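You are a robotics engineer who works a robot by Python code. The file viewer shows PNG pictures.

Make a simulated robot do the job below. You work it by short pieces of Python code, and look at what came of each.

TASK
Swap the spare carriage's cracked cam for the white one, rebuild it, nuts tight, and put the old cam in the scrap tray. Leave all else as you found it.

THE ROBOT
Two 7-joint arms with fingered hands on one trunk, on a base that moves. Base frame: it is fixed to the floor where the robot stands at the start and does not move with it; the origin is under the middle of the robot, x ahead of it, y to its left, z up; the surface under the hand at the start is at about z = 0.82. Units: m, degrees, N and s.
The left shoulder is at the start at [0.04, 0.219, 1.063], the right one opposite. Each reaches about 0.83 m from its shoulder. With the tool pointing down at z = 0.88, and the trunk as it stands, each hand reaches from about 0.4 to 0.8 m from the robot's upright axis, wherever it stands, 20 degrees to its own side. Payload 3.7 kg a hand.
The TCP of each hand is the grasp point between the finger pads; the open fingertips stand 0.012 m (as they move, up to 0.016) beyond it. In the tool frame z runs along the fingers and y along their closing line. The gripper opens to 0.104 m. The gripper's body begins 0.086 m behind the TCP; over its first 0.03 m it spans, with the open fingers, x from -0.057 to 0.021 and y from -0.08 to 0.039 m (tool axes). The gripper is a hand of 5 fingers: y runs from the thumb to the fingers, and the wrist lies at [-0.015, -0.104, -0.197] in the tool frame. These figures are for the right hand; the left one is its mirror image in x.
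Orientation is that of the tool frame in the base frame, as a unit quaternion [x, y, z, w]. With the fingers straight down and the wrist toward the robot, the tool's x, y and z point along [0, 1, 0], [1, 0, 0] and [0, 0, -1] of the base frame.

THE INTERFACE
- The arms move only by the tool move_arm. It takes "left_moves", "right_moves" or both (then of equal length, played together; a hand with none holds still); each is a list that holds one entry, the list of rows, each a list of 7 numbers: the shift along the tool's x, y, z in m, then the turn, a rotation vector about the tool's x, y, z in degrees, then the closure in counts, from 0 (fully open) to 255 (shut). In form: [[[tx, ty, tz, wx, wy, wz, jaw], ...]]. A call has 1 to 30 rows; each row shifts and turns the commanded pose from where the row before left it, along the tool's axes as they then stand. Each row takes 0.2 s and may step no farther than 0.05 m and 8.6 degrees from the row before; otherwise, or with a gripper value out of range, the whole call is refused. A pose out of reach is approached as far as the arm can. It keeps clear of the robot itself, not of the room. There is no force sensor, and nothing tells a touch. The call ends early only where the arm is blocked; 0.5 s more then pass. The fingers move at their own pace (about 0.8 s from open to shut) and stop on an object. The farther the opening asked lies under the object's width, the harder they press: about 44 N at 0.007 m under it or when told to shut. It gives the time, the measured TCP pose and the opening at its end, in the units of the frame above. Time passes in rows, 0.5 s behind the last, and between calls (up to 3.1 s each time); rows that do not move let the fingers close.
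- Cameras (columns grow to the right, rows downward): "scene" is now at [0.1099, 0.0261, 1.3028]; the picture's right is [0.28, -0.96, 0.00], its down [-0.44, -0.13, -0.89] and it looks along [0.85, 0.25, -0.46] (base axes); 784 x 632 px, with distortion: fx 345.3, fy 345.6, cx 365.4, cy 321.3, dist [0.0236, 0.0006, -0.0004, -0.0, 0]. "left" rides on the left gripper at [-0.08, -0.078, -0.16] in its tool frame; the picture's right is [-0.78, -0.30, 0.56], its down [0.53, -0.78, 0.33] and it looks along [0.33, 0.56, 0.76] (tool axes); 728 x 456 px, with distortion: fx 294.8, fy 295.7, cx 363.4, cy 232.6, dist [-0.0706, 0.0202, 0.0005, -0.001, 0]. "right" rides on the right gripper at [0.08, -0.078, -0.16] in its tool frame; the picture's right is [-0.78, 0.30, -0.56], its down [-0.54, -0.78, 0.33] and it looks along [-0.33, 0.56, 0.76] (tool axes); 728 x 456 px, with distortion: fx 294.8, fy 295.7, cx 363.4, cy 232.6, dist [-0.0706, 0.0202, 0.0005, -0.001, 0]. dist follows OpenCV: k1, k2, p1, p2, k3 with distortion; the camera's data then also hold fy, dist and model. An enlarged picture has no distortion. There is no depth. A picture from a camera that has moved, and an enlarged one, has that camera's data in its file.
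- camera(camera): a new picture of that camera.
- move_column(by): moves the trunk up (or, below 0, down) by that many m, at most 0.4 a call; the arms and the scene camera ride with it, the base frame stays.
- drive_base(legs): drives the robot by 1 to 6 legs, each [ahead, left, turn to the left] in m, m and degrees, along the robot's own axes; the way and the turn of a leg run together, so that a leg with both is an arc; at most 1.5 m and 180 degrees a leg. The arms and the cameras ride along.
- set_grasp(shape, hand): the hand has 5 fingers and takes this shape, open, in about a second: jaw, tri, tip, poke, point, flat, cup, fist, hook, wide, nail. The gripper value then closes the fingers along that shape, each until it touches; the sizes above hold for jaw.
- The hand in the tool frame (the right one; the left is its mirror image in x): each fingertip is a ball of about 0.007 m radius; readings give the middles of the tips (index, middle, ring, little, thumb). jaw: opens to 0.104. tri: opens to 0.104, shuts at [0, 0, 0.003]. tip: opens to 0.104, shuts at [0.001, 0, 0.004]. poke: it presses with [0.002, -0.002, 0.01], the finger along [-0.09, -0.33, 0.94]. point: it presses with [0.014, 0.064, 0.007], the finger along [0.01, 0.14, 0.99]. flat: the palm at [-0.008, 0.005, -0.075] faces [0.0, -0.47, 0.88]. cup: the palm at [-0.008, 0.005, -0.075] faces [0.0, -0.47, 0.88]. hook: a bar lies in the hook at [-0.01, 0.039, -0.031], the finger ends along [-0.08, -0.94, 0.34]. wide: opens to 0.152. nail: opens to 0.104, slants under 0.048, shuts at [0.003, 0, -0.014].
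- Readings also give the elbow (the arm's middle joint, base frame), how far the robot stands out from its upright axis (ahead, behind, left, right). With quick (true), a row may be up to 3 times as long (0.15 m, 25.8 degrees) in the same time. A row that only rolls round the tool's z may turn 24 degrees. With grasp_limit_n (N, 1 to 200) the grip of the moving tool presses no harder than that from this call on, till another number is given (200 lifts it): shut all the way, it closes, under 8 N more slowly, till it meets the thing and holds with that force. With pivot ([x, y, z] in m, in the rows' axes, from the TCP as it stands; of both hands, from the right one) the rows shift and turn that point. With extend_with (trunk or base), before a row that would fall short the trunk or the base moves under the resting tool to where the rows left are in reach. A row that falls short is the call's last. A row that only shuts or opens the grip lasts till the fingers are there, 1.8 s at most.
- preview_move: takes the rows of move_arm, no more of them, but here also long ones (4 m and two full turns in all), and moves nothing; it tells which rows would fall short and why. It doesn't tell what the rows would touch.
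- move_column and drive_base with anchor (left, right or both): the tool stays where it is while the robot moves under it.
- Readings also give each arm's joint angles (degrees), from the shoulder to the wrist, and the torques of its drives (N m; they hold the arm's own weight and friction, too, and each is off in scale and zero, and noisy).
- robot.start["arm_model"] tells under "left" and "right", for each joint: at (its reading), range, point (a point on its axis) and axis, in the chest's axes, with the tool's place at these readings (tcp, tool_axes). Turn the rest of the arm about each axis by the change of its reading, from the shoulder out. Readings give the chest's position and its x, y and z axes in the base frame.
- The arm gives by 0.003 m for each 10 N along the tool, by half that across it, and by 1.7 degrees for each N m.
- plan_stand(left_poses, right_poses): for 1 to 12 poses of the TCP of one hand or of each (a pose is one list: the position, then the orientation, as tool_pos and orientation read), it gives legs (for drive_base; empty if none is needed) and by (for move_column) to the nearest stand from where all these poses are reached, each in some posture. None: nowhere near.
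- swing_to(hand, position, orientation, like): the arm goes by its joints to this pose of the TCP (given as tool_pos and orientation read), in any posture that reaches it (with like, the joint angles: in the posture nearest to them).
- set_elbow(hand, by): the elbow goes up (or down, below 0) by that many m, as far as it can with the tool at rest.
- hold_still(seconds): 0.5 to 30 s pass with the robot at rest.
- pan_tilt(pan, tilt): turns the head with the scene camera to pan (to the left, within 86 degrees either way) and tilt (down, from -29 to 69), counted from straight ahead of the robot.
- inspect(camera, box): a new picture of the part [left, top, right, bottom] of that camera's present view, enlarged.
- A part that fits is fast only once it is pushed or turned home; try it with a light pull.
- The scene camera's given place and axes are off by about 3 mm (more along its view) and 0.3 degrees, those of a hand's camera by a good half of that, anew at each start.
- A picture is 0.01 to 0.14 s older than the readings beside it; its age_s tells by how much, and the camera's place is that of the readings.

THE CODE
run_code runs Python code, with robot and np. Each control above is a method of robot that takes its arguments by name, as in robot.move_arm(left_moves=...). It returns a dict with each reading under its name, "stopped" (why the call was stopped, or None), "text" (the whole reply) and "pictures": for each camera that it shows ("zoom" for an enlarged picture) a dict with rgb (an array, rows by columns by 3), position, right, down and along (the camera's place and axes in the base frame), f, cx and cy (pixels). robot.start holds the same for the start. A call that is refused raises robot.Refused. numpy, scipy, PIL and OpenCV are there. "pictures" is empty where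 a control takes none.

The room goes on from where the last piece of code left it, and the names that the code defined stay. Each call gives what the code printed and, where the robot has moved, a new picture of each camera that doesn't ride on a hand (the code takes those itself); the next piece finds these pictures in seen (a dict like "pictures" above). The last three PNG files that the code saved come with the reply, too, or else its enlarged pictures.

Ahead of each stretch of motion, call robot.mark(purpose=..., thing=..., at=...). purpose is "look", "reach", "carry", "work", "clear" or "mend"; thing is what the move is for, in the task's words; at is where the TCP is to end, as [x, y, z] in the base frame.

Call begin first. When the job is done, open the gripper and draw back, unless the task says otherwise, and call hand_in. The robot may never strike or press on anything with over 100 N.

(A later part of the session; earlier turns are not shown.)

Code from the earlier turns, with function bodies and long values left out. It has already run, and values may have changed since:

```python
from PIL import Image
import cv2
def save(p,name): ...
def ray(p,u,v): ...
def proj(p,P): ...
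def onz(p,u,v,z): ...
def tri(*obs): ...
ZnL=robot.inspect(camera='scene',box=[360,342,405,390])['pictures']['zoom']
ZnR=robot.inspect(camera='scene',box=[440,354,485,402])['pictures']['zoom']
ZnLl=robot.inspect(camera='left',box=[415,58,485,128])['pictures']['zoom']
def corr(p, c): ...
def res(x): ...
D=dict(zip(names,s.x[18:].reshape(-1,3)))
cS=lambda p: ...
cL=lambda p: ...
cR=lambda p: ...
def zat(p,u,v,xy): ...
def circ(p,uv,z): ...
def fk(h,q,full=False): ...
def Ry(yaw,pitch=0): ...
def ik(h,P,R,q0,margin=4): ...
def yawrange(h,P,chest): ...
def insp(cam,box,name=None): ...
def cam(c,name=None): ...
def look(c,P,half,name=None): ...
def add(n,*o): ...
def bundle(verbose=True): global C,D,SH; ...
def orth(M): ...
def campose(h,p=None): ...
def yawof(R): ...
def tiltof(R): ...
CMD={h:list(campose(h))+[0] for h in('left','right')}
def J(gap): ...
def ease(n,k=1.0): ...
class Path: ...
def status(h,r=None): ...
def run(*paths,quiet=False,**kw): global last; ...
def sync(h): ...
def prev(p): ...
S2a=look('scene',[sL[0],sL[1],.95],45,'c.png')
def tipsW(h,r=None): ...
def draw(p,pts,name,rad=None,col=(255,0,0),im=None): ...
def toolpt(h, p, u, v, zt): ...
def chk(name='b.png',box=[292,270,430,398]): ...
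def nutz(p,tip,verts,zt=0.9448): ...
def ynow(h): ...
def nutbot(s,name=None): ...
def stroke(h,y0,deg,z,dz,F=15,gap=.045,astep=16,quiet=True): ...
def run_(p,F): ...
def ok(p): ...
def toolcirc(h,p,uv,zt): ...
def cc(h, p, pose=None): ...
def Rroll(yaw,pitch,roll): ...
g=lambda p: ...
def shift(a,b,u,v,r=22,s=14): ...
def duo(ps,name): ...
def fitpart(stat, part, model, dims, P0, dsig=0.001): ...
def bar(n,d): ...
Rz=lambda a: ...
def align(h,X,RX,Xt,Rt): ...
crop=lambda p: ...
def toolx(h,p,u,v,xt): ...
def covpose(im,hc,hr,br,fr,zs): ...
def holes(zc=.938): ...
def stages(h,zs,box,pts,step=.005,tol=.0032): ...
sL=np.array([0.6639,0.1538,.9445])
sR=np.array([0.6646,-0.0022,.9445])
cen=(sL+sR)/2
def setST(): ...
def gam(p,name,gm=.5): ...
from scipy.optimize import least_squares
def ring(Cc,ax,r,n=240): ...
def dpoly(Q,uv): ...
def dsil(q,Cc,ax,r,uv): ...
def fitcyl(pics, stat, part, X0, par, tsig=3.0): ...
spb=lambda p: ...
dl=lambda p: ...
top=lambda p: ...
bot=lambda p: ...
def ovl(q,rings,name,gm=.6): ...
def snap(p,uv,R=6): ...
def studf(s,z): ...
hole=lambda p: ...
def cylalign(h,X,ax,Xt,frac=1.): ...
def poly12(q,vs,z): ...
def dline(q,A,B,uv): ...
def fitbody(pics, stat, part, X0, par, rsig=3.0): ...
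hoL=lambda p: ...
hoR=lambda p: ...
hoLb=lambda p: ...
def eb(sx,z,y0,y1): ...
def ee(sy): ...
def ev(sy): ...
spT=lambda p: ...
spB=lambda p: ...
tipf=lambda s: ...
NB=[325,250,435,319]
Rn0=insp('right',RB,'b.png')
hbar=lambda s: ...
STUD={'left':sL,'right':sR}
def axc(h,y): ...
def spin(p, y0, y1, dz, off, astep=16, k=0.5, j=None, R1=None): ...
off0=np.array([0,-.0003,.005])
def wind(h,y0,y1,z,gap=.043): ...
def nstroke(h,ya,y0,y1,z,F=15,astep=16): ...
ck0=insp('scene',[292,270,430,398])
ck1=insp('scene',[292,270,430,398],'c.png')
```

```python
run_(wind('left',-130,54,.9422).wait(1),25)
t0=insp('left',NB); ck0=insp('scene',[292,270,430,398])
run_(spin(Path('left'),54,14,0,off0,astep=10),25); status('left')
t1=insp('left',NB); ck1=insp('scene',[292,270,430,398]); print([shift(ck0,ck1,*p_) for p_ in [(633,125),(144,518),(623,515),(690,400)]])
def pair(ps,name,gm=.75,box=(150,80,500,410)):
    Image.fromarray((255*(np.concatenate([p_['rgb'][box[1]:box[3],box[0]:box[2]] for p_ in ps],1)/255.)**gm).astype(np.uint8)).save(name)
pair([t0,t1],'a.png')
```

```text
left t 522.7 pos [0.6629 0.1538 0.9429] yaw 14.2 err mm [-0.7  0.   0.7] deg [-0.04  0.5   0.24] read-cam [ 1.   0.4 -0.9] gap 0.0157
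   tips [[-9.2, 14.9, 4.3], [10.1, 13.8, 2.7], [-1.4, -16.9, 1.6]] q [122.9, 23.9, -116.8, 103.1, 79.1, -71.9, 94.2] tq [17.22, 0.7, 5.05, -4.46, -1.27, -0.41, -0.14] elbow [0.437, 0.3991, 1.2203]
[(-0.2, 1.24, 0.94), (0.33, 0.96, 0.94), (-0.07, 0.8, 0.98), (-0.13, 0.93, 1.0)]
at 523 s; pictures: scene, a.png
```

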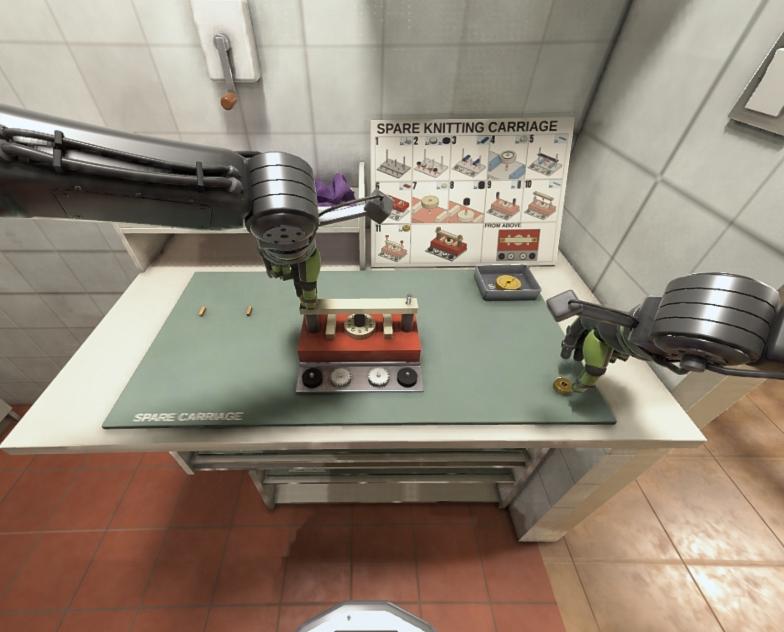

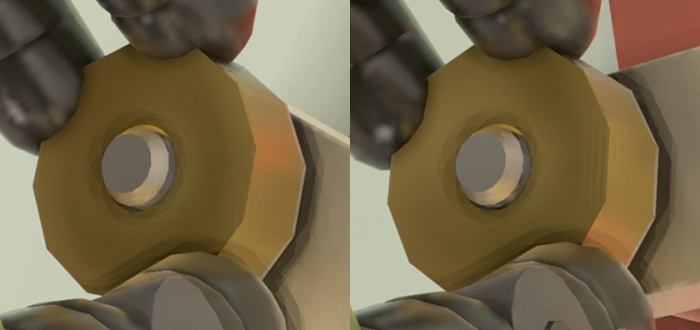

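```python
s0=look('scene',[sL[0],sL[1],.937],20)
run_(spin(Path('left'),14,-1,0,off0,astep=8),25); status('left')
t2=insp('left',NB); ck2=insp('scene',[292,270,430,398]); print([shift(ck1,ck2,*p_) for p_ in [(633,125),(144,518),(623,515),(690,400)]])
s1=look('scene',[sL[0],sL[1],.937],20)
pair([t1,t2],'a.png'); pair([s0,s1],'b.png',box=(200,150,560,520))
```

```text
left t 523.6 pos [0.6648 0.1546 0.9423] yaw -0.8 err mm [1.2 0.6 0.1] deg [-0.1   0.12  0.16] read-cam [-0.9 -0.5 -0.2] gap 0.0152
   tips [[-9.2, 14.9, 4.3], [10.2, 13.4, 4.2], [-1.4, -16.9, 1.6]] q [122.4, 29.1, -116.3, 105.4, 77.7, -63.2, 79.5] tq [16.63, 0.15, 5.39, -4.07, -0.96, -0.21, -0.2] elbow [0.429, 0.4287, 1.2108]
[(-1.07, -1.95, 0.96), (-1.35, -1.35, 0.98), (-1.05, -1.66, 0.98), (-0.88, -1.65, 0.99)]
at 524 s; pictures: scene, a.png, b.png
```

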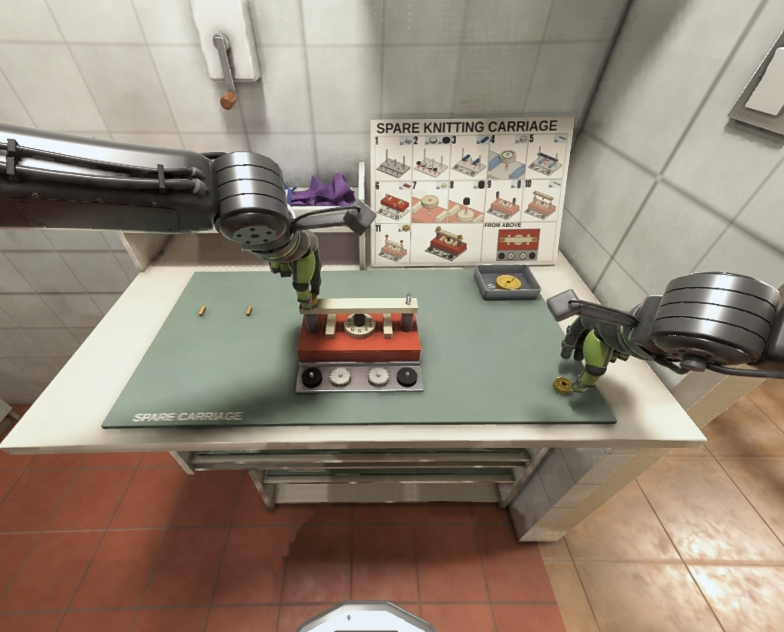

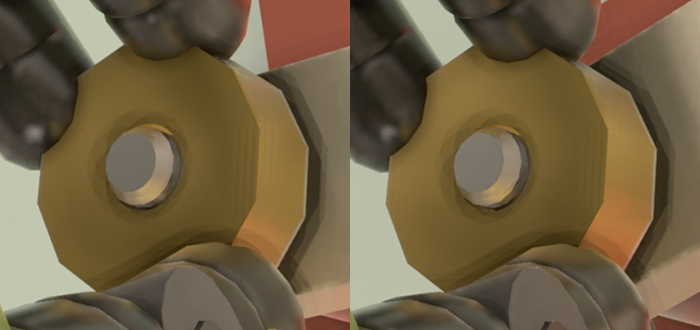

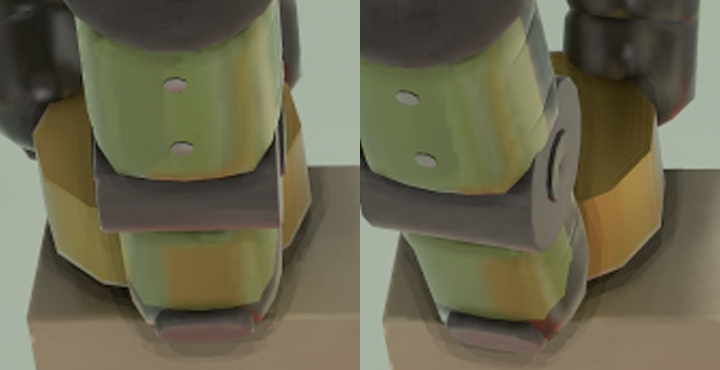

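```python
run_(spin(Path('left'),-1,-21,0,off0,astep=8),25); status('left')
t3=insp('left',NB); ck3=insp('scene',[292,270,430,398]); print([shift(ck2,ck3,*p_) for p_ in [(633,125),(144,518),(623,515),(690,400)]])
pair([t2,t3],'a.png')
```

```text
left t 524.8 pos [0.6632 0.153  0.9416] yaw -20.5 err mm [-0.4 -0.9 -0.6] deg [0.06 0.26 0.5 ] read-cam [0.7 1.  0.5] gap 0.0152
   tips [[-9.2, 14.9, 4.3], [10.2, 13.4, 4.2], [-0.6, -16.8, 2.2]] q [120.0, 34.6, -114.2, 104.7, 82.4, -53.5, 54.8] tq [17.06, 0.13, 5.48, -4.12, -0.71, 0.13, -0.25] elbow [0.4227, 0.4544, 1.1896]
[(-0.07, -0.02, 0.99), (-0.03, -0.23, 0.93), (-0.12, 0.09, 0.99), (-0.01, 0.03, 1.0)]
at 525 s; pictures: scene, a.png
```

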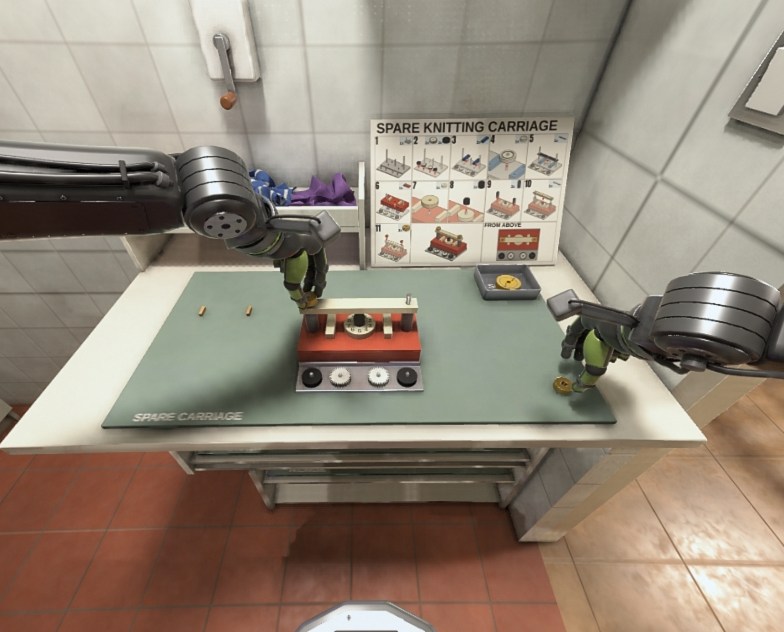

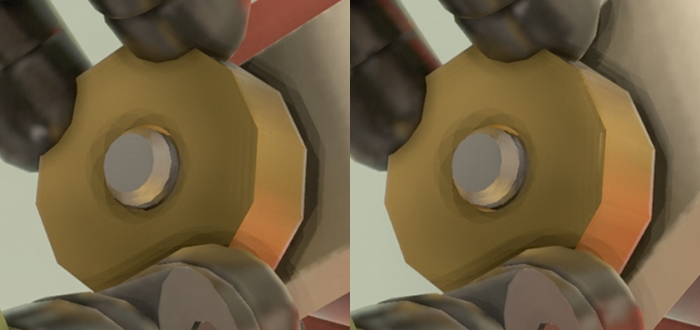

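```python
run_(spin(Path('left'),-21,-46,0,off0,astep=8),25); status('left')
t4=insp('left',NB); ck4=insp('scene',[292,270,430,398]); print([shift(ck3,ck4,*p_) for p_ in [(633,125),(144,518),(623,515),(690,400)]])
pair([t3,t4],'a.png')
```

```text
left t 526.2 pos [0.6634 0.1535 0.9427] yaw -45.4 err mm [-0.1 -0.2  0.5] deg [0.18 0.2  0.58] read-cam [ 0.8  0.9 -0.6] gap 0.0152
   tips [[-9.2, 14.9, 4.3], [10.2, 13.4, 4.2], [-0.6, -16.8, 2.2]] q [113.7, 38.7, -108.2, 98.6, 99.3, -48.7, 14.2] tq [17.21, 0.35, 6.6, -3.94, -0.41, 0.57, -0.31] elbow [0.4216, 0.4713, 1.166]
[(0.75, 1.91, 0.96), (0.93, 1.42, 0.96), (0.83, 1.68, 0.97), (0.63, 1.62, 0.99)]
at 526 s; pictures: scene, a.png
```

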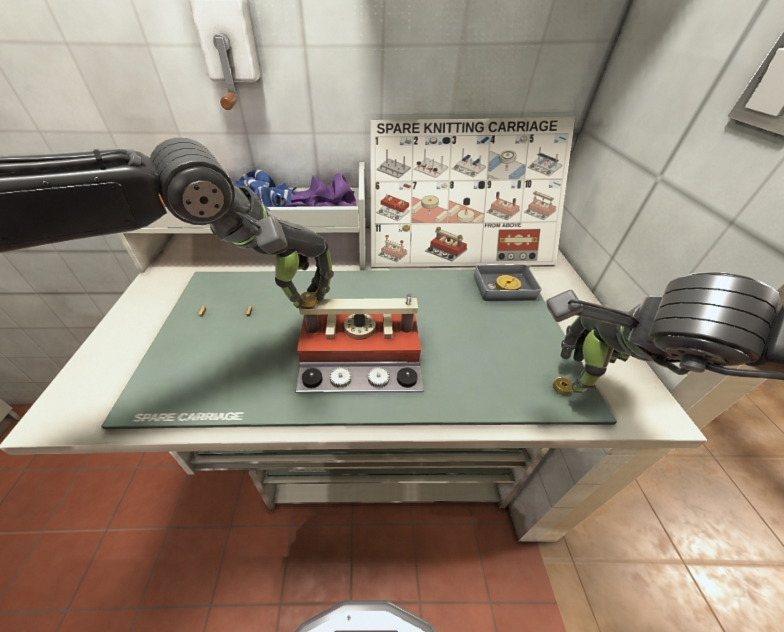

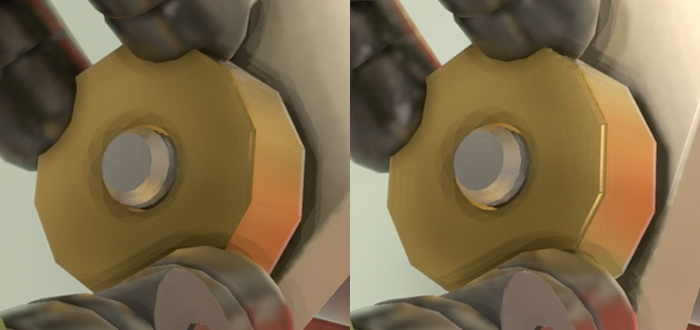

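```python
run_(spin(Path('left'),-46,-66,0,off0,astep=8),25); status('left')
t5=insp('left',NB); ck5=insp('scene',[292,270,430,398]); print([shift(ck4,ck5,*p_) for p_ in [(633,125),(144,518),(623,515),(690,400)]])
pair([t4,t5],'a.png'); b=look('scene',[sL[0],sL[1],.937],20,'b.png'); print(nutbot(sL))
```

```text
left t 527.3 pos [0.6637 0.1524 0.9415] yaw -65.3 err mm [ 0.3 -1.3 -0.7] deg [0.   0.35 0.68] read-cam [0.6 2.3 0.4] gap 0.0155
   tips [[-9.2, 14.9, 4.3], [10.2, 13.4, 4.2], [-0.6, -16.8, 2.2]] q [106.0, 38.7, -99.2, 90.3, 113.1, -55.3, -17.7] tq [17.67, -0.68, 6.83, -1.81, 0.56, 0.5, -0.22] elbow [0.4343, 0.4723, 1.1315]
[(1.51, 0.2, 0.92), (1.04, 0.43, 0.97), (1.34, 0.56, 0.97), (1.16, 0.51, 0.98)]
0.9321831366564726
at 527 s; pictures: scene, a.png, b.png
```

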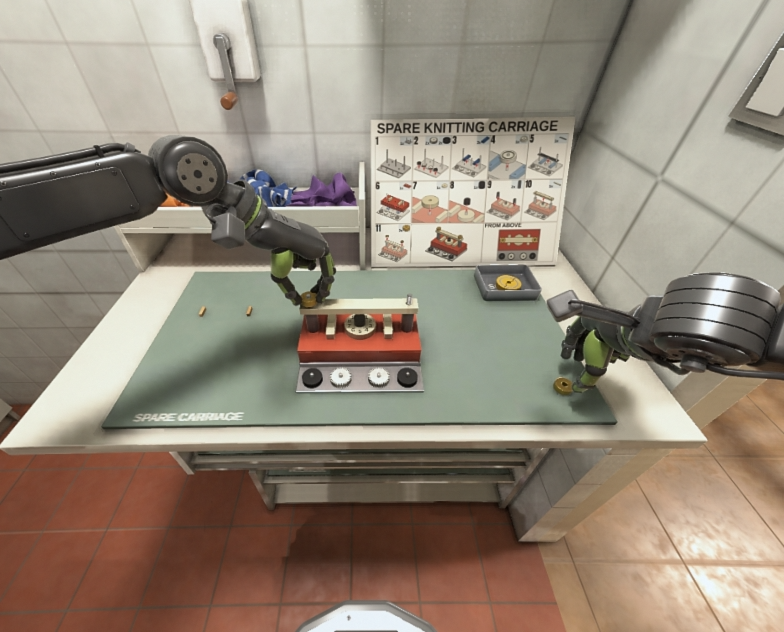

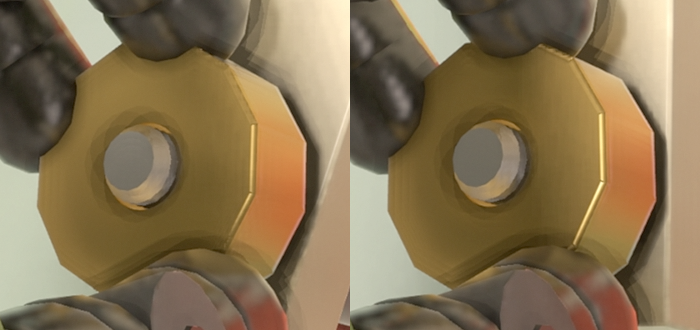

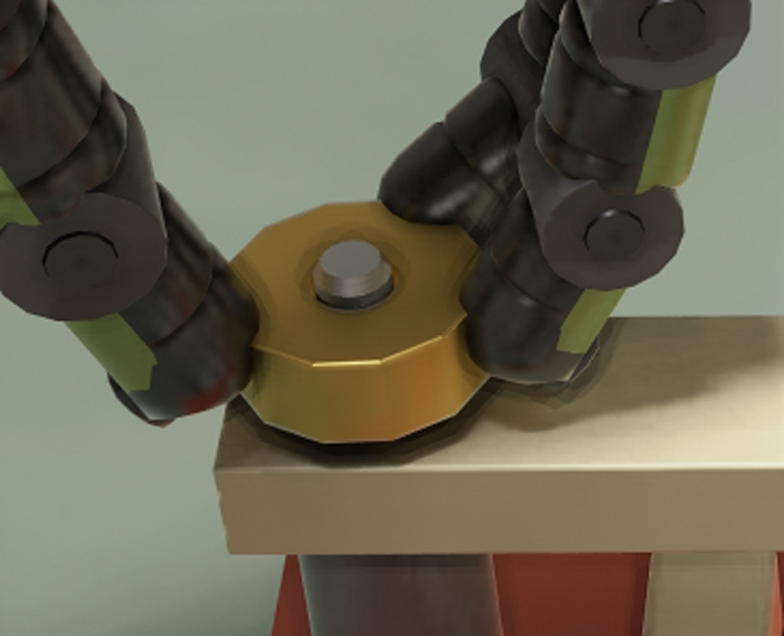

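```python
run_(spin(Path('left'),-66,-81,0,off0,astep=8),28); status('left')
t6=insp('left',NB); ck6=insp('scene',[292,270,430,398]); print([shift(ck5,ck6,*p_) for p_ in [(633,125),(144,518),(623,515),(690,400)]])
pair([t5,t6],'a.png'); b2=look('scene',[sL[0],sL[1],.937],20); pair([b,b2],'b.png',box=(200,150,560,520))
```

```text
left t 528.4 pos [0.6646 0.1537 0.9422] yaw -80.3 err mm [ 1.2 -0.1  0. ] deg [0.03 0.14 0.69] read-cam [-0.8  0.8 -0.1] gap 0.0155
   tips [[-6.9, 15.7, 4.2], [10.7, 15.4, 4.6], [0.5, -17.1, 2.2]] q [102.6, 36.1, -95.1, 82.7, 121.7, -63.4, -38.3] tq [18.1, -0.91, 6.86, -1.8, 0.74, 0.24, -0.23] elbow [0.4442, 0.4593, 1.1172]
[(-0.19, -3.15, 0.97), (-1.08, -2.4, 0.98), (0.01, -2.41, 0.97), (0.0, -2.62, 0.99)]
at 528 s; pictures: scene, a.png, b.png
```

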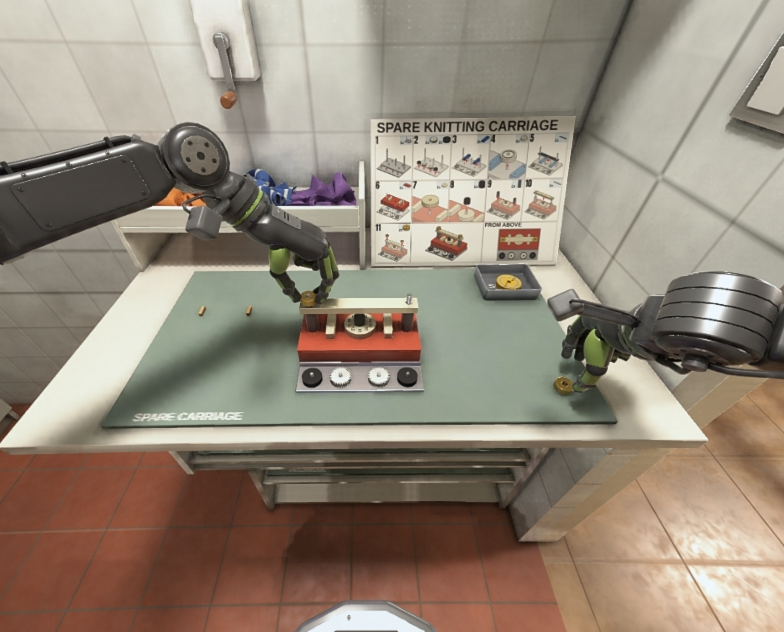

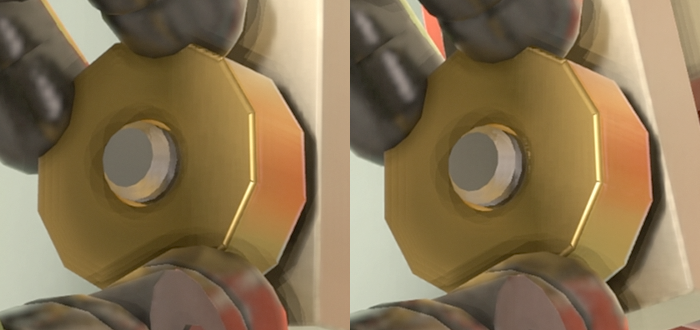

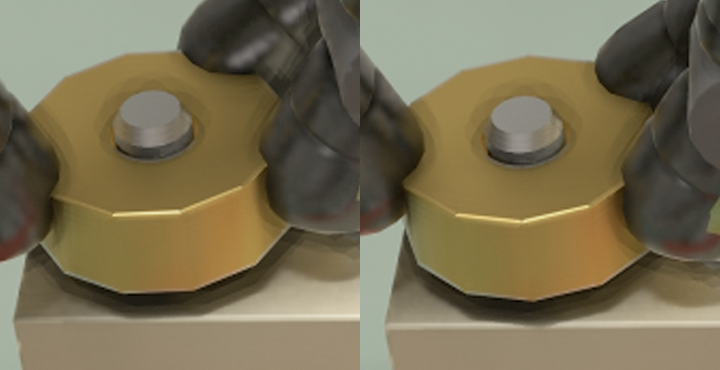

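```python
def nuth(q,tipuv,verts,s):
    # nut-top height below the stud tip, from top corners
    Pt=zat(q,*tipuv,s[:2])
    def res(x):
        Pp=np.array([onz(q,u,v,x[0])[:2] for u,v in verts]); return np.linalg.norm(Pp-Pt[:2],axis=1)-x[1]
    r=least_squares(res,[.942,.0135],x_scale=1e-3); Pp=np.array([onz(q,u,v,r.x[0])[:2] for u,v in verts])-Pt[:2]
    return round((Pt[2]-r.x[0])*1000,2),round(r.x[1]*1000,2),round(float(np.degrees(np.angle(np.exp(12j*np.arctan2(Pp[:,1],Pp[:,0])).mean())/12)),1),np.round(r.fun*1000,2)
print('start',nuth(cS(ZnL),(368,106),[(344,74),(391,73),(433,85),(457,108),(458,135),(436,158),(395,170),(346,170),(304,158),(280,134),(279,107),(302,85)],D['studL']))
print('now',nuth(cS(b),(350,258),[(324,203),(265,226),(233,263),(259,347),(313,365),(382,361),(441,337)],sL))
run_(spin(Path('left'),-81,-101,0,off0,astep=8),30); status('left')
t7=insp('left',NB); ck7=insp('scene',[292,270,430,398]); print([shift(ck6,ck7,*p_) for p_ in [(633,125),(144,518),(623,515),(690,400)]])
pair([t6,t7],'a.png'); b3=look('scene',[sL[0],sL[1],.937],20); pair([b2,b3],'b.png',box=(200,150,560,520))
```

```text
start (np.float64(2.54), np.float64(13.49), 0.3, array([-0.39,  0.11,  0.42,  0.11, -0.03,  0.14, -0.09, -0.06,  0.17, -0.21, -0.15, -0.03]))
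now (np.float64(2.93), np.float64(13.17), -11.0, array([ 0.11,  0.17, -0.36, -0.06,  0.12,  0.04, -0.02]))
left t 529.7 pos [0.6576 0.1494 0.9479] yaw -101.4 err mm [-5.6 -4.4  5.7] deg [-0.62  0.49 -0.35] read-cam [3.  0.3 0.8] gap 0.0063
   tips [[-5.4, 1.2, 1.3], [14.5, 9.9, 3.8], [7.4, 4.9, -5.2]] q [99.9, 29.8, -91.1, 70.2, 130.0, -78.0, -62.0] tq [16.19, 4.59, 2.62, -5.78, -2.62, 1.52, -0.67] elbow [0.4646, 0.4277, 1.1115]
[(-9.62, -8.69, 0.3), (-14.0, -3.0, 0.65), (-14.0, -10.0, 0.49), (-14.0, -10.0, 0.84)]
at 530 s; pictures: scene, a.png, b.png
```

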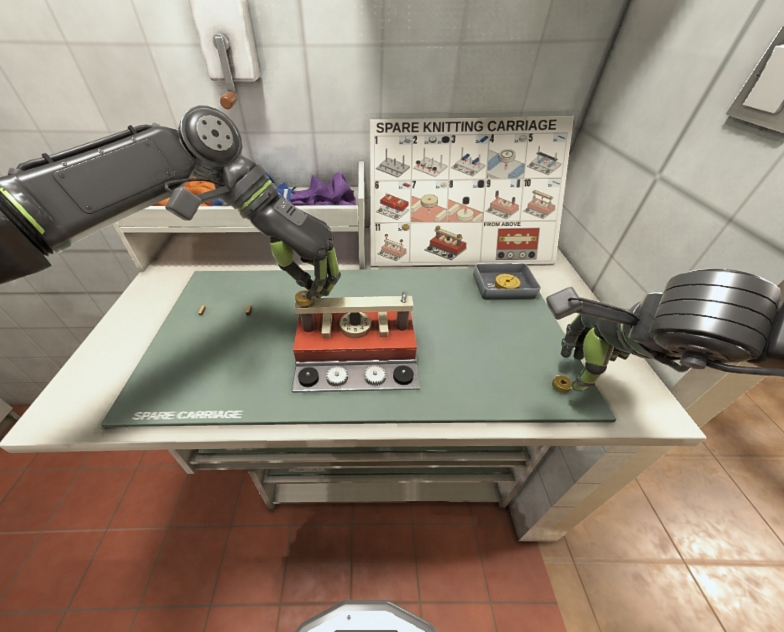

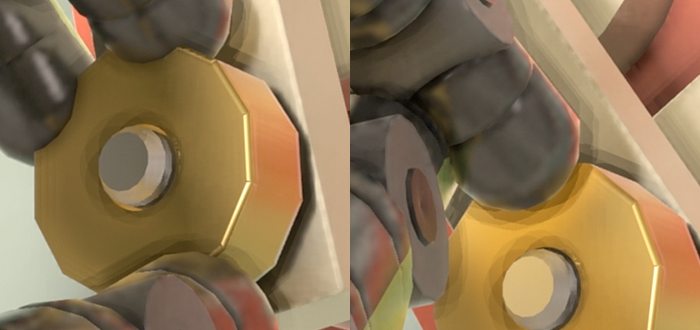

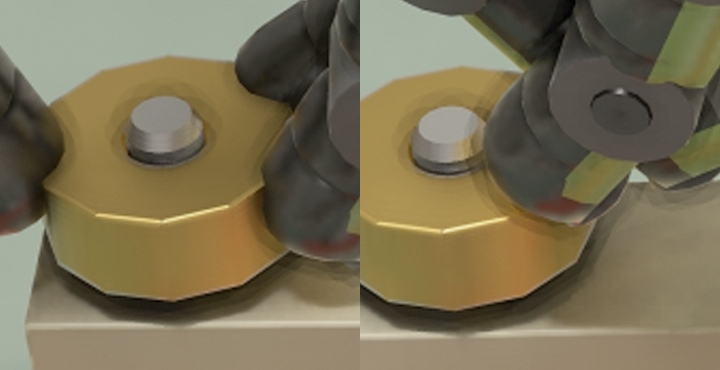

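```python
_=look('scene',[sL[0],sL[1],.945],45,'c.png')
robot.mark(purpose='clear',thing='left nut',at=[.659,.150,.97])
P,R=CMD['left'][:2]
p=Path('left').line(P+[-.002,-.002,.008],n=1).line(P+[-.003,-.003,.028],step=.01,k=0,j=J(.02))
run(p,grasp_limit_n=8)
_=chk('a.png'); b4=look('scene',[sL[0],sL[1]+.005,.937],20,'b.png')
```

```text
["left joints allow a turn about the tool's z of: [50.0, -220.0]"]
left t 531.4 pos [0.6602 0.1486 0.9711] yaw -100.8 err mm [-0.  -2.1  0.9] deg [-0.17  0.32  0.15] read-cam [ 0.9  2.5 -0.4] gap 0.0199
   tips [[-8.5, 16.4, 4.0], [7.9, 17.0, 4.9], [-0.3, -17.5, 2.8]] q [101.9, 29.0, -89.8, 69.0, 129.9, -80.4, -60.1] tq [18.7, -0.26, 5.26, -1.43, 0.61, 0.47, -0.02] elbow [0.4644, 0.4264, 1.1174]
at 531 s; pictures: scene, c.png, a.png, b.png
```

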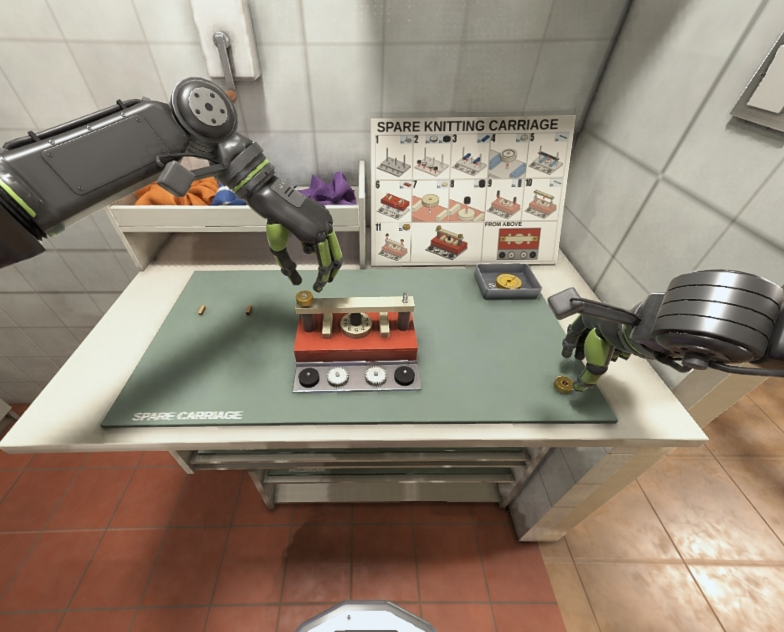

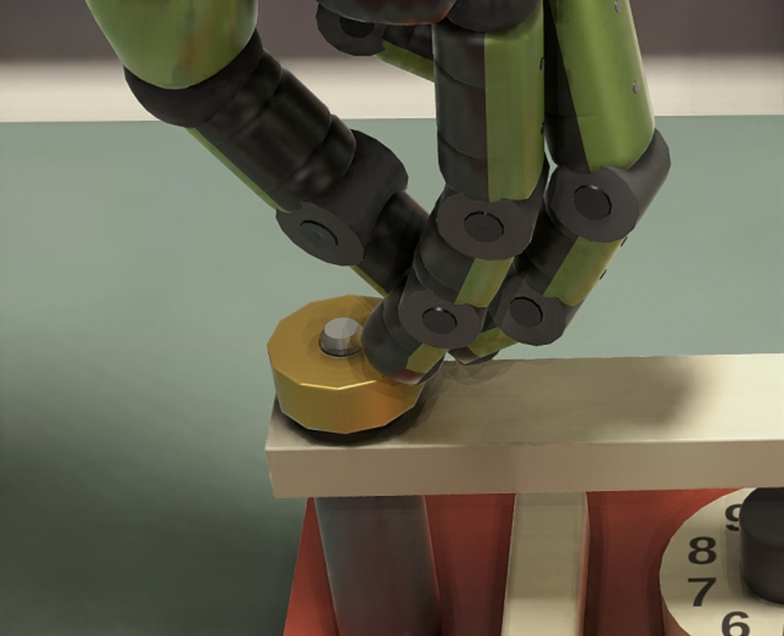

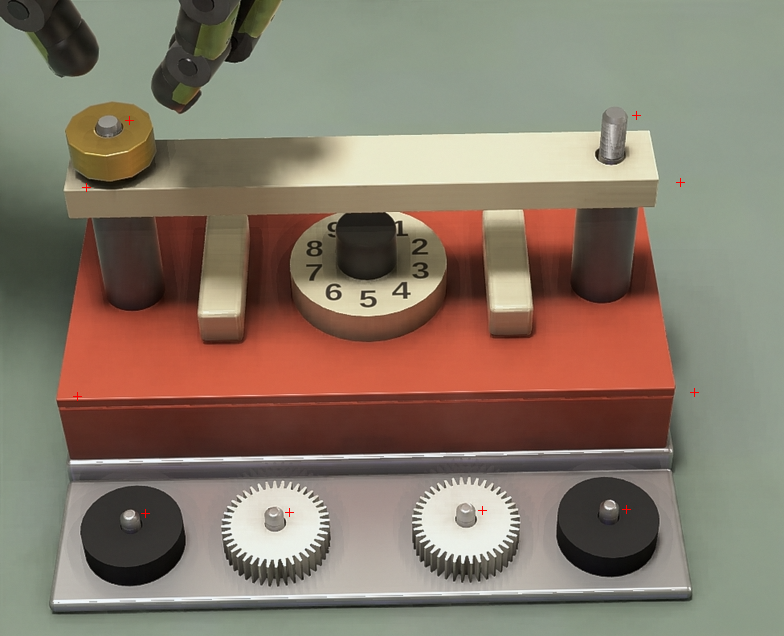

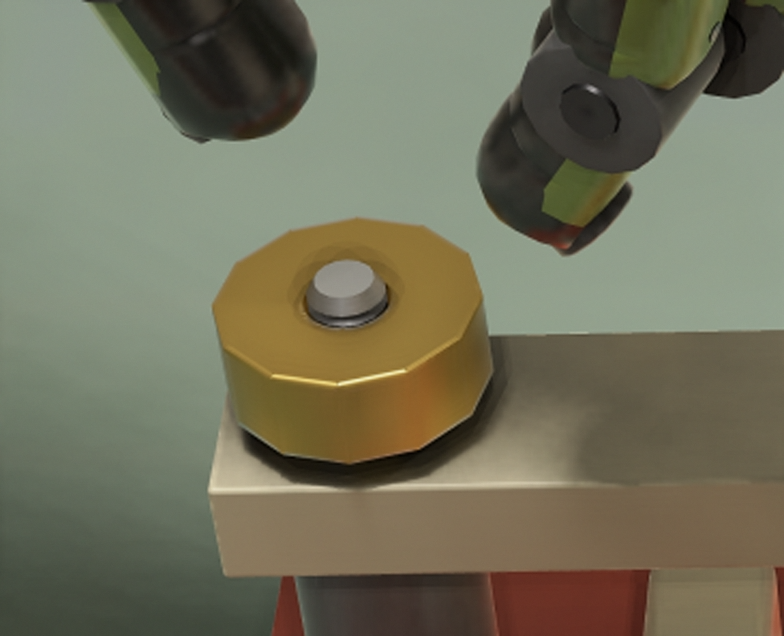

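```python
b5=look('scene',[sR[0],sR[1]+.006,.937],20,'b.png')
print('now',nuth(cS(b4),(344,278),[(357,217),(422,226),(468,254),(483,296),(462,339),(407,370),(338,384),(273,375),(226,346),(212,303),(235,262),(289,231)],[.6612,.160]))
print(onz(cS(b4),344,278,.9445))
z1=ZnL['rgb'][60:240,270:470]; z2=b4['rgb'][200:470,200:500]
Image.fromarray(np.concatenate([cv2.resize(z1,(600,540),interpolation=cv2.INTER_CUBIC),cv2.resize(z2,(600,540),interpolation=cv2.INTER_CUBIC)],1)).save('a.png')
save(ZnR,'c.png')
```

```text
now (np.float64(2.72), np.float64(13.29), 2.9, array([-0.1 , -0.13,  0.02,  0.2 ,  0.37, -0.11, -0.17, -0.22, -0.06,  0.16,  0.18, -0.14]))
[0.6616 0.16   0.9445]
at 531 s; pictures: b.png, a.png, c.png
```

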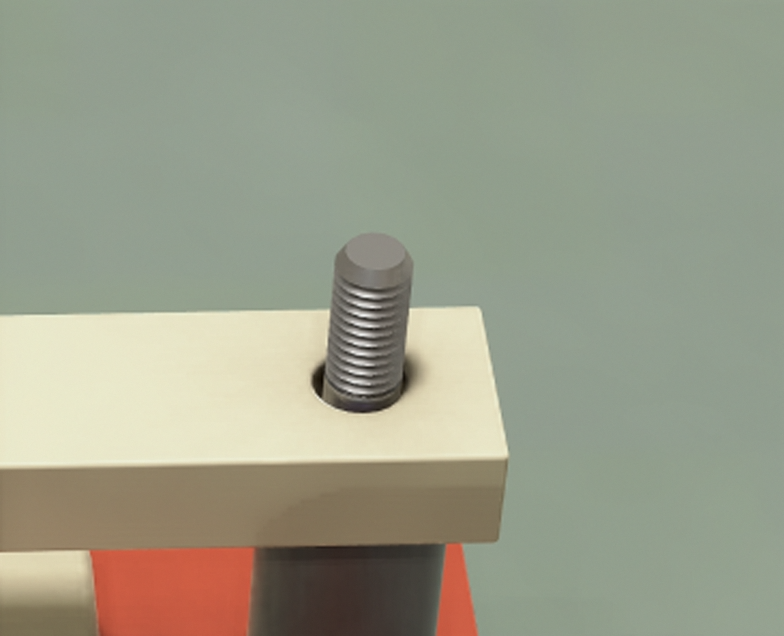

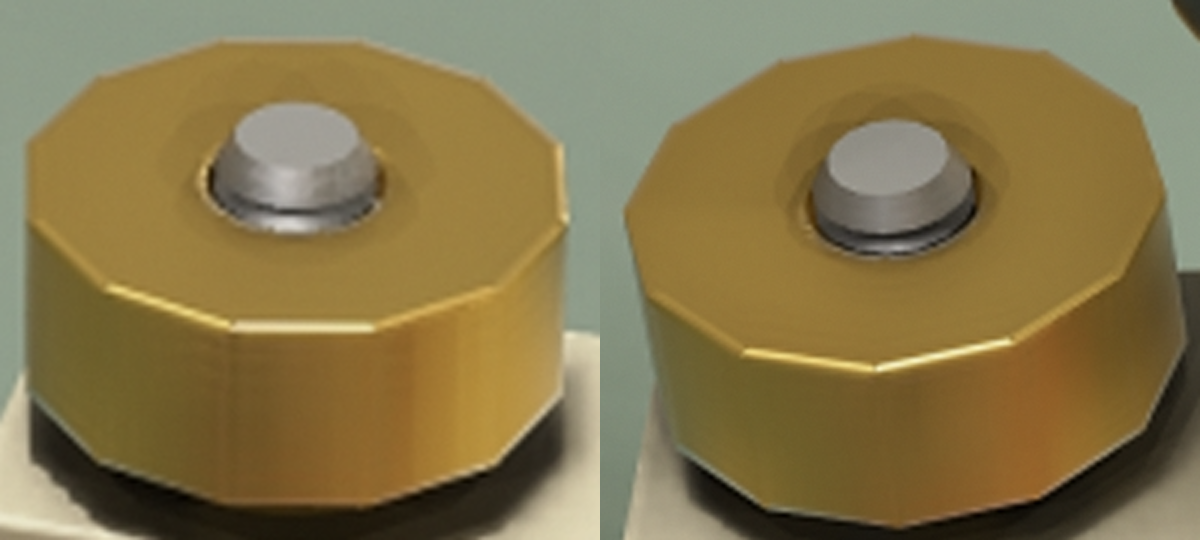

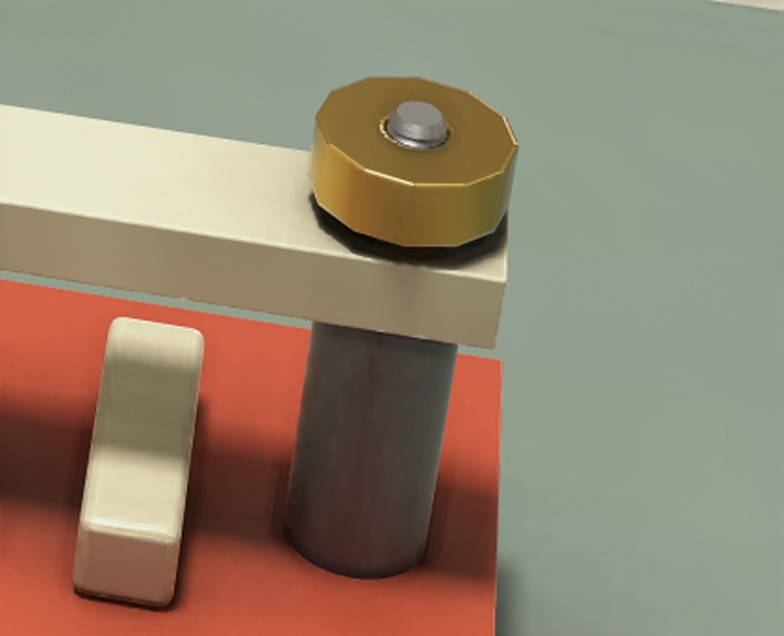

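```python
names=['S1a','S1b','S2a','L1a','L1b','L2a','L2b','L2c','R1a','R1b','R1c','R2a']
ims=[]
for n in names:
    k=globals()[n]; im_=cv2.resize(k['rgb'],(330,240),interpolation=cv2.INTER_AREA); cv2.putText(im_,n+' f%d'%k['f'],(5,20),0,.6,(255,0,0),2); ims.append(im_)
Image.fromarray(np.concatenate([np.concatenate(ims[i:i+4],1) for i in (0,4,8)],0)).save('a.png')
```

```text
at 531 s; pictures: a.png
```

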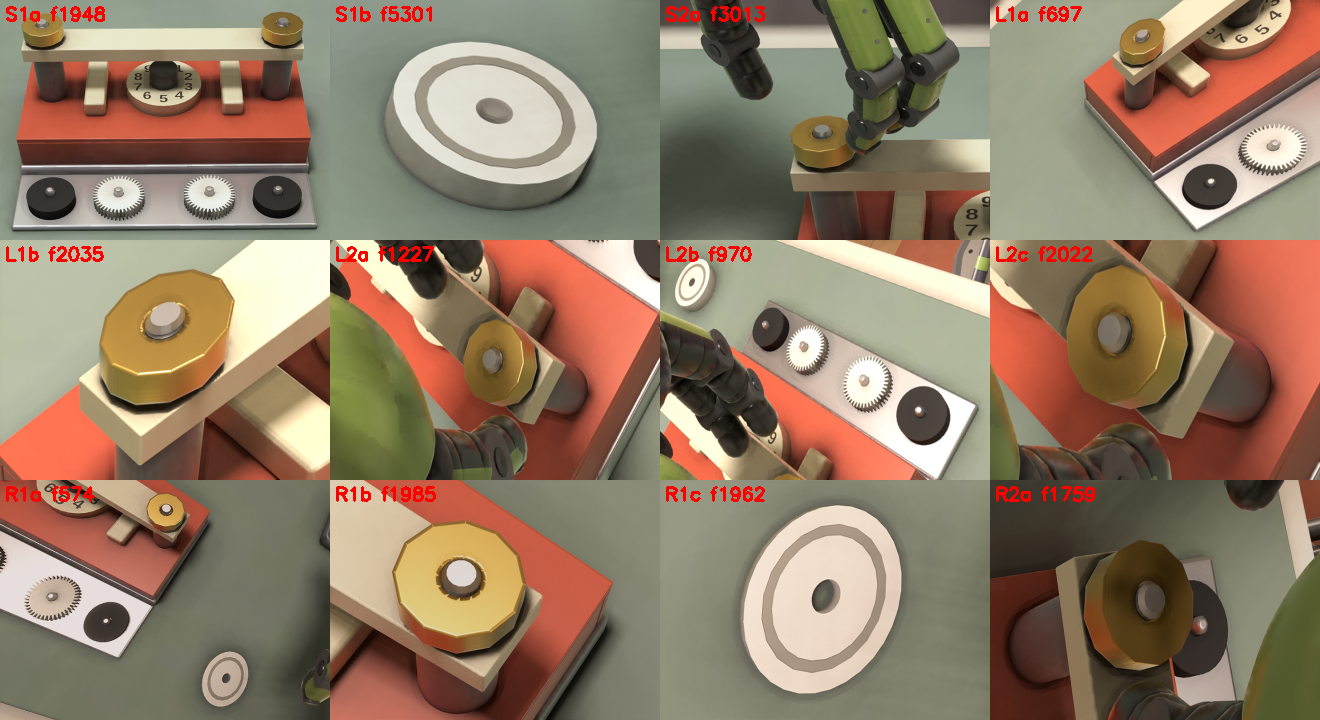

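```python
now=look('scene',[.6616,.16,.9445],45); print(now['f'],S2a['f'])
u0,v0=proj(cS(S2a),D['studL']); u1,v1=proj(cS(now),[.6616,.16,.9445]); print(u0,v0,u1,v1)
def crop(p,u,v,sc=6): 
    M=np.array([[sc,0,330-sc*u],[0,sc,180-sc*v]],float); return cv2.warpAffine(p['rgb'],M,(660,640),flags=cv2.INTER_CUBIC)
A_,B_=crop(S2a,u0,v0+1,4),crop(now,u1,v1+1,4)
Image.fromarray(np.concatenate([A_,B_],1)).save('a.png')
```

```text
3012.6 3013.6
384.59411451583514 340.10758654909716 373.3809292525093 316.83912247365686
at 531 s; pictures: a.png
```

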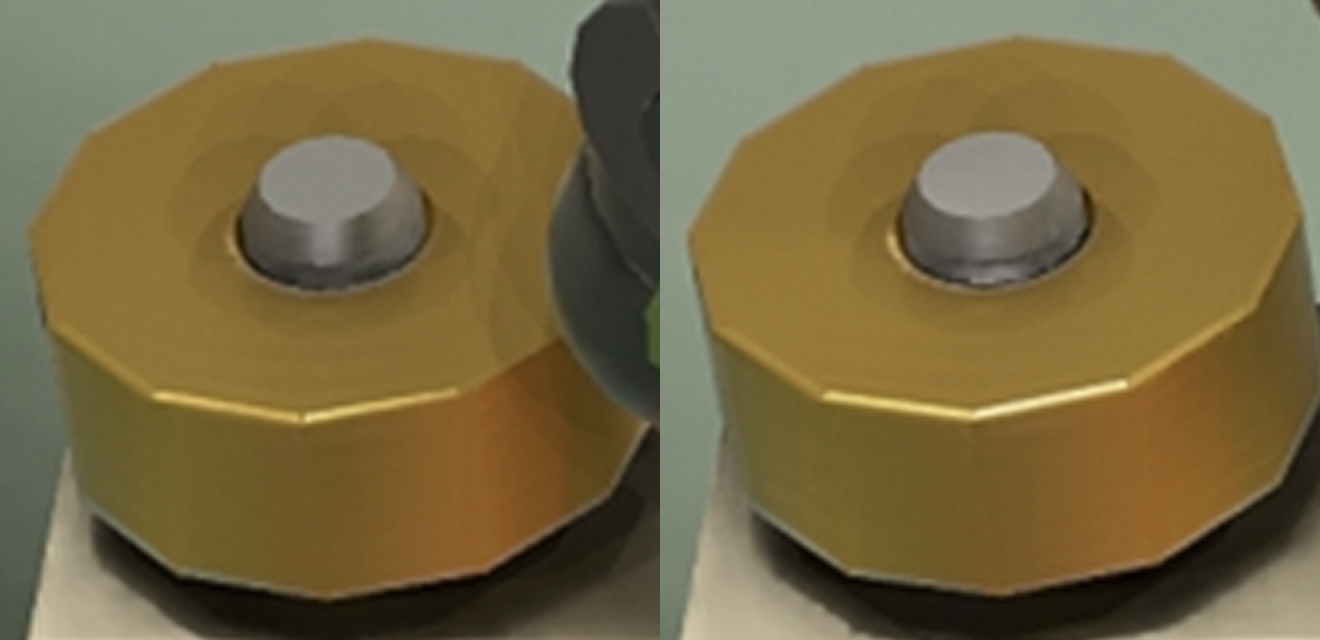

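```python
sL[:2]=onz(cS(b4),344,278,.9445)[:2]; sR[:2]=onz(cS(b5),376,251,.9445)[:2]; cen[:]=(sL+sR)/2; print(sL,sR,np.linalg.norm(sL-sR),STUD['right'])
vv=[(262,179),(297,178),(327,196),(344,227),(347,264),(334,298),(308,320),(274,321),(243,304),(223,271),(221,234),(235,198)]
for zt in (.035,.036,.037):
    Pp=np.array([toolpt('right',Rn0,u,v,zt)[:2] for u,v in vv]); c_=Pp.mean(0); d=Pp-c_; print(zt,np.round(c_*1000,2),np.linalg.norm(d,axis=1).mean(),np.degrees(np.angle(np.exp(12j*np.arctan2(d[:,0],d[:,1])).mean())/12))
for y in (40,50,60):
    q=Path('right').line([sR[0],sR[1],.96],Ry(y),step=.1,astep=20,k=0).line([sR[0],sR[1],.942],step=.1); print(y); prev(q)
```

```text
[0.6616 0.16   0.9445] [0.6649 0.0039 0.9445] 0.15613550605622403 [0.6649 0.0039 0.9445]
0.035 [ 1.95 -3.23] 0.013314689924397863 14.234315245476356
0.036 [ 1.55 -2.84] 0.013383589494042529 14.23431524547637
0.037 [ 1.15 -2.46] 0.013452489063687198 14.234315245476342
40
every row is in reach
right fingertips at the last pose, as now bent (base frame): [[0.683, 0.03, 0.939], [0.695, 0.017, 0.939], [0.676, -0.019, 0.998], [0.682, -0.029, 1.005], [0.643, -0.015, 0.94]]
50
every row is in reach
right fingertips at the last pose, as now bent (base frame): [[0.678, 0.033, 0.939], [0.692, 0.021, 0.939], [0.68, -0.017, 0.998], [0.688, -0.026, 1.005], [0.647, -0.019, 0.94]]
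60
right hand would fall short: row 4, 5 (row 4: joint 7 at its end (1 is at the shoulder); short by 0.033 m and 9.0 degrees; another posture of the arm reaches the last pose; with extend_with the robot looks for a place from which the rows are in reach)
right fingertips at the last pose, as now bent (base frame): [[0.673, 0.035, 0.939], [0.689, 0.026, 0.939], [0.684, -0.014, 0.998], [0.692, -0.022, 1.005], [0.651, -0.022, 0.94]]
at 531 s; pictures: scene
```

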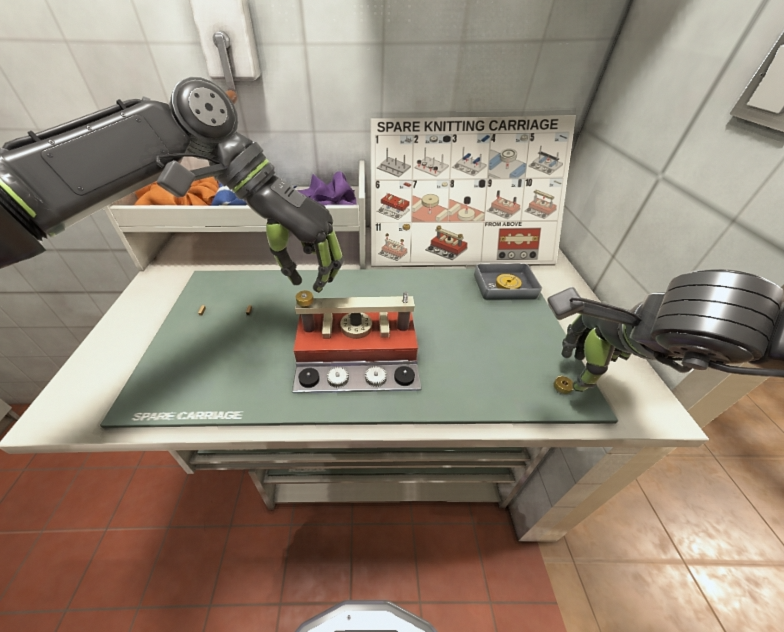

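```python
PRn=CMD['right'][0]+CMD['right'][1]@[.001,-.002,0]; PRn[2]=.8405
robot.mark(purpose='reach',thing='right nut',at=[float(x) for x in PRn])
pl=Path('left').arc([.56,.33,.98],Ry(-12),j=J(.07),up0=.03,step=.03,k=.4); ok(pl)
pr=Path('right').wait(max(0,len(pl.p)-10)).line(PRn,j=J(.040),step=.012).grip(255).wait(3); print(len(pl.p),len(pr.p))
run(pl,pr,grasp_limit_n=12)
NBR=[293,250,403,319]
Rn1=insp('right',NBR,'a.png')
```

```text
15 14
["left joints allow a turn about the tool's z of: [200.0, -150.0]", "right joints allow a turn about the tool's z of: [300.0, -40.0]"]
left t 534.8 pos [0.5579 0.3303 0.9819] yaw -11.7 err mm [-2.1  0.3  1.9] deg [-0.04  0.2   0.33] read-cam [ 1.2  1.5 -1.8] gap 0.0702
   tips [[-9.2, 42.4, 3.8], [9.1, 42.2, 3.5], [-0.8, -42.8, 3.2]] q [125.7, 73.6, -105.0, 126.6, 84.7, -72.0, 43.7] tq [9.59, -5.78, 4.83, -2.95, -0.32, 0.54, -0.12] elbow [0.2719, 0.5836, 1.1229]
right t 534.8 pos [ 0.5702 -0.238   0.8413] yaw -17.7 err mm [0.6 0.4 0.8] deg [ 0.06 -0.11 -0.  ] read-cam [-0.5 -0.9  0.3] gap 0.0163
   tips [[9.2, 14.3, 4.4], [-8.7, 13.8, 3.4], [-1.7, -19.8, 3.5]] q [113.4, 72.6, -122.3, 130.4, -128.9, 70.5, -95.8] tq [5.84, -0.69, 9.02, 1.2, -0.77, -0.01, 0.01] elbow [0.289, -0.4492, 1.1016]
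at 535 s; pictures: scene, a.png
```

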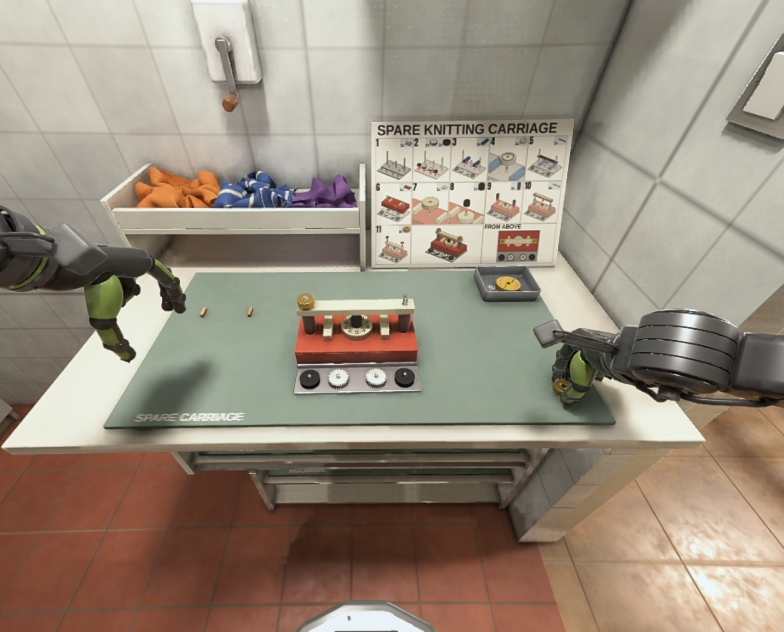

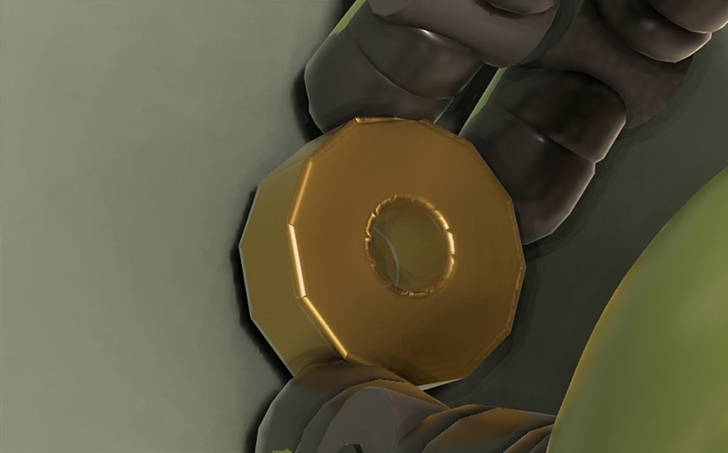

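```python
vv=[(358,118),(421,121),(474,147),(511,198),(525,265),(510,332),(469,379),(346,358),(302,296),(291,225),(311,159)]
print(toolcirc('right',Rn1,vv,.001))
Y0=42.
R=Ry(Y0); T=np.array([sR[0]-.002,sR[1]+.001,.960])-R@[0,-.0012,0]
robot.mark(purpose='carry',thing='right nut',at=[float(sR[0]),float(sR[1]),.948])
p=Path('right').arc(T,R,up0=.14,up1=.05,step=.035,k=.4); print([np.round(q[0],3) for q in p.p],len(p.p)); ok(p)
run(p,grasp_limit_n=12)
Rn2=insp('right',NBR,'a.png'); b=look('scene',[sR[0],sR[1],.948],20,'b.png'); c=look('left',[sR[0],sR[1],.948],30,'c.png') if 0<proj(cam('left'),sR)[0]<728 and 0<proj(cam('left'),sR)[1]<456 else None
```

```text
(array([ 0.45, -1.62]), np.float64(27.32))
[array([ 0.57 , -0.238,  0.84 ]), array([ 0.57 , -0.237,  0.86 ]), array([ 0.573, -0.23 ,  0.882]), array([ 0.578, -0.217,  0.906]), array([ 0.586, -0.197,  0.929]), array([ 0.596, -0.171,  0.947]), array([ 0.607, -0.142,  0.962]), array([ 0.619, -0.111,  0.973]), array([ 0.63 , -0.081,  0.98 ]), array([ 0.642, -0.052,  0.983]), array([ 0.652, -0.026,  0.981]), array([ 0.66 , -0.004,  0.975]), array([0.664, 0.006, 0.96 ])] 13
["right joints allow a turn about the tool's z of: [160.0, -10.0]"]
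right t 538.3 pos [0.6645 0.0056 0.9625] yaw 41.8 err mm [ 0.8 -0.2  2.5] deg [-0.07 -0.07 -0.24] read-cam [ 0.3 -0.6 -0.6] gap 0.0159
   tips [[8.8, 14.8, 5.1], [-8.7, 13.8, 3.4], [0.0, -20.1, 2.6]] q [114.0, 35.6, -104.7, 98.0, -84.3, 52.2, -157.6] tq [10.6, 1.9, 10.94, -0.73, -0.23, -0.67, -0.04] elbow [0.4274, -0.3151, 1.1683]
at 538 s; pictures: scene, a.png, b.png
```

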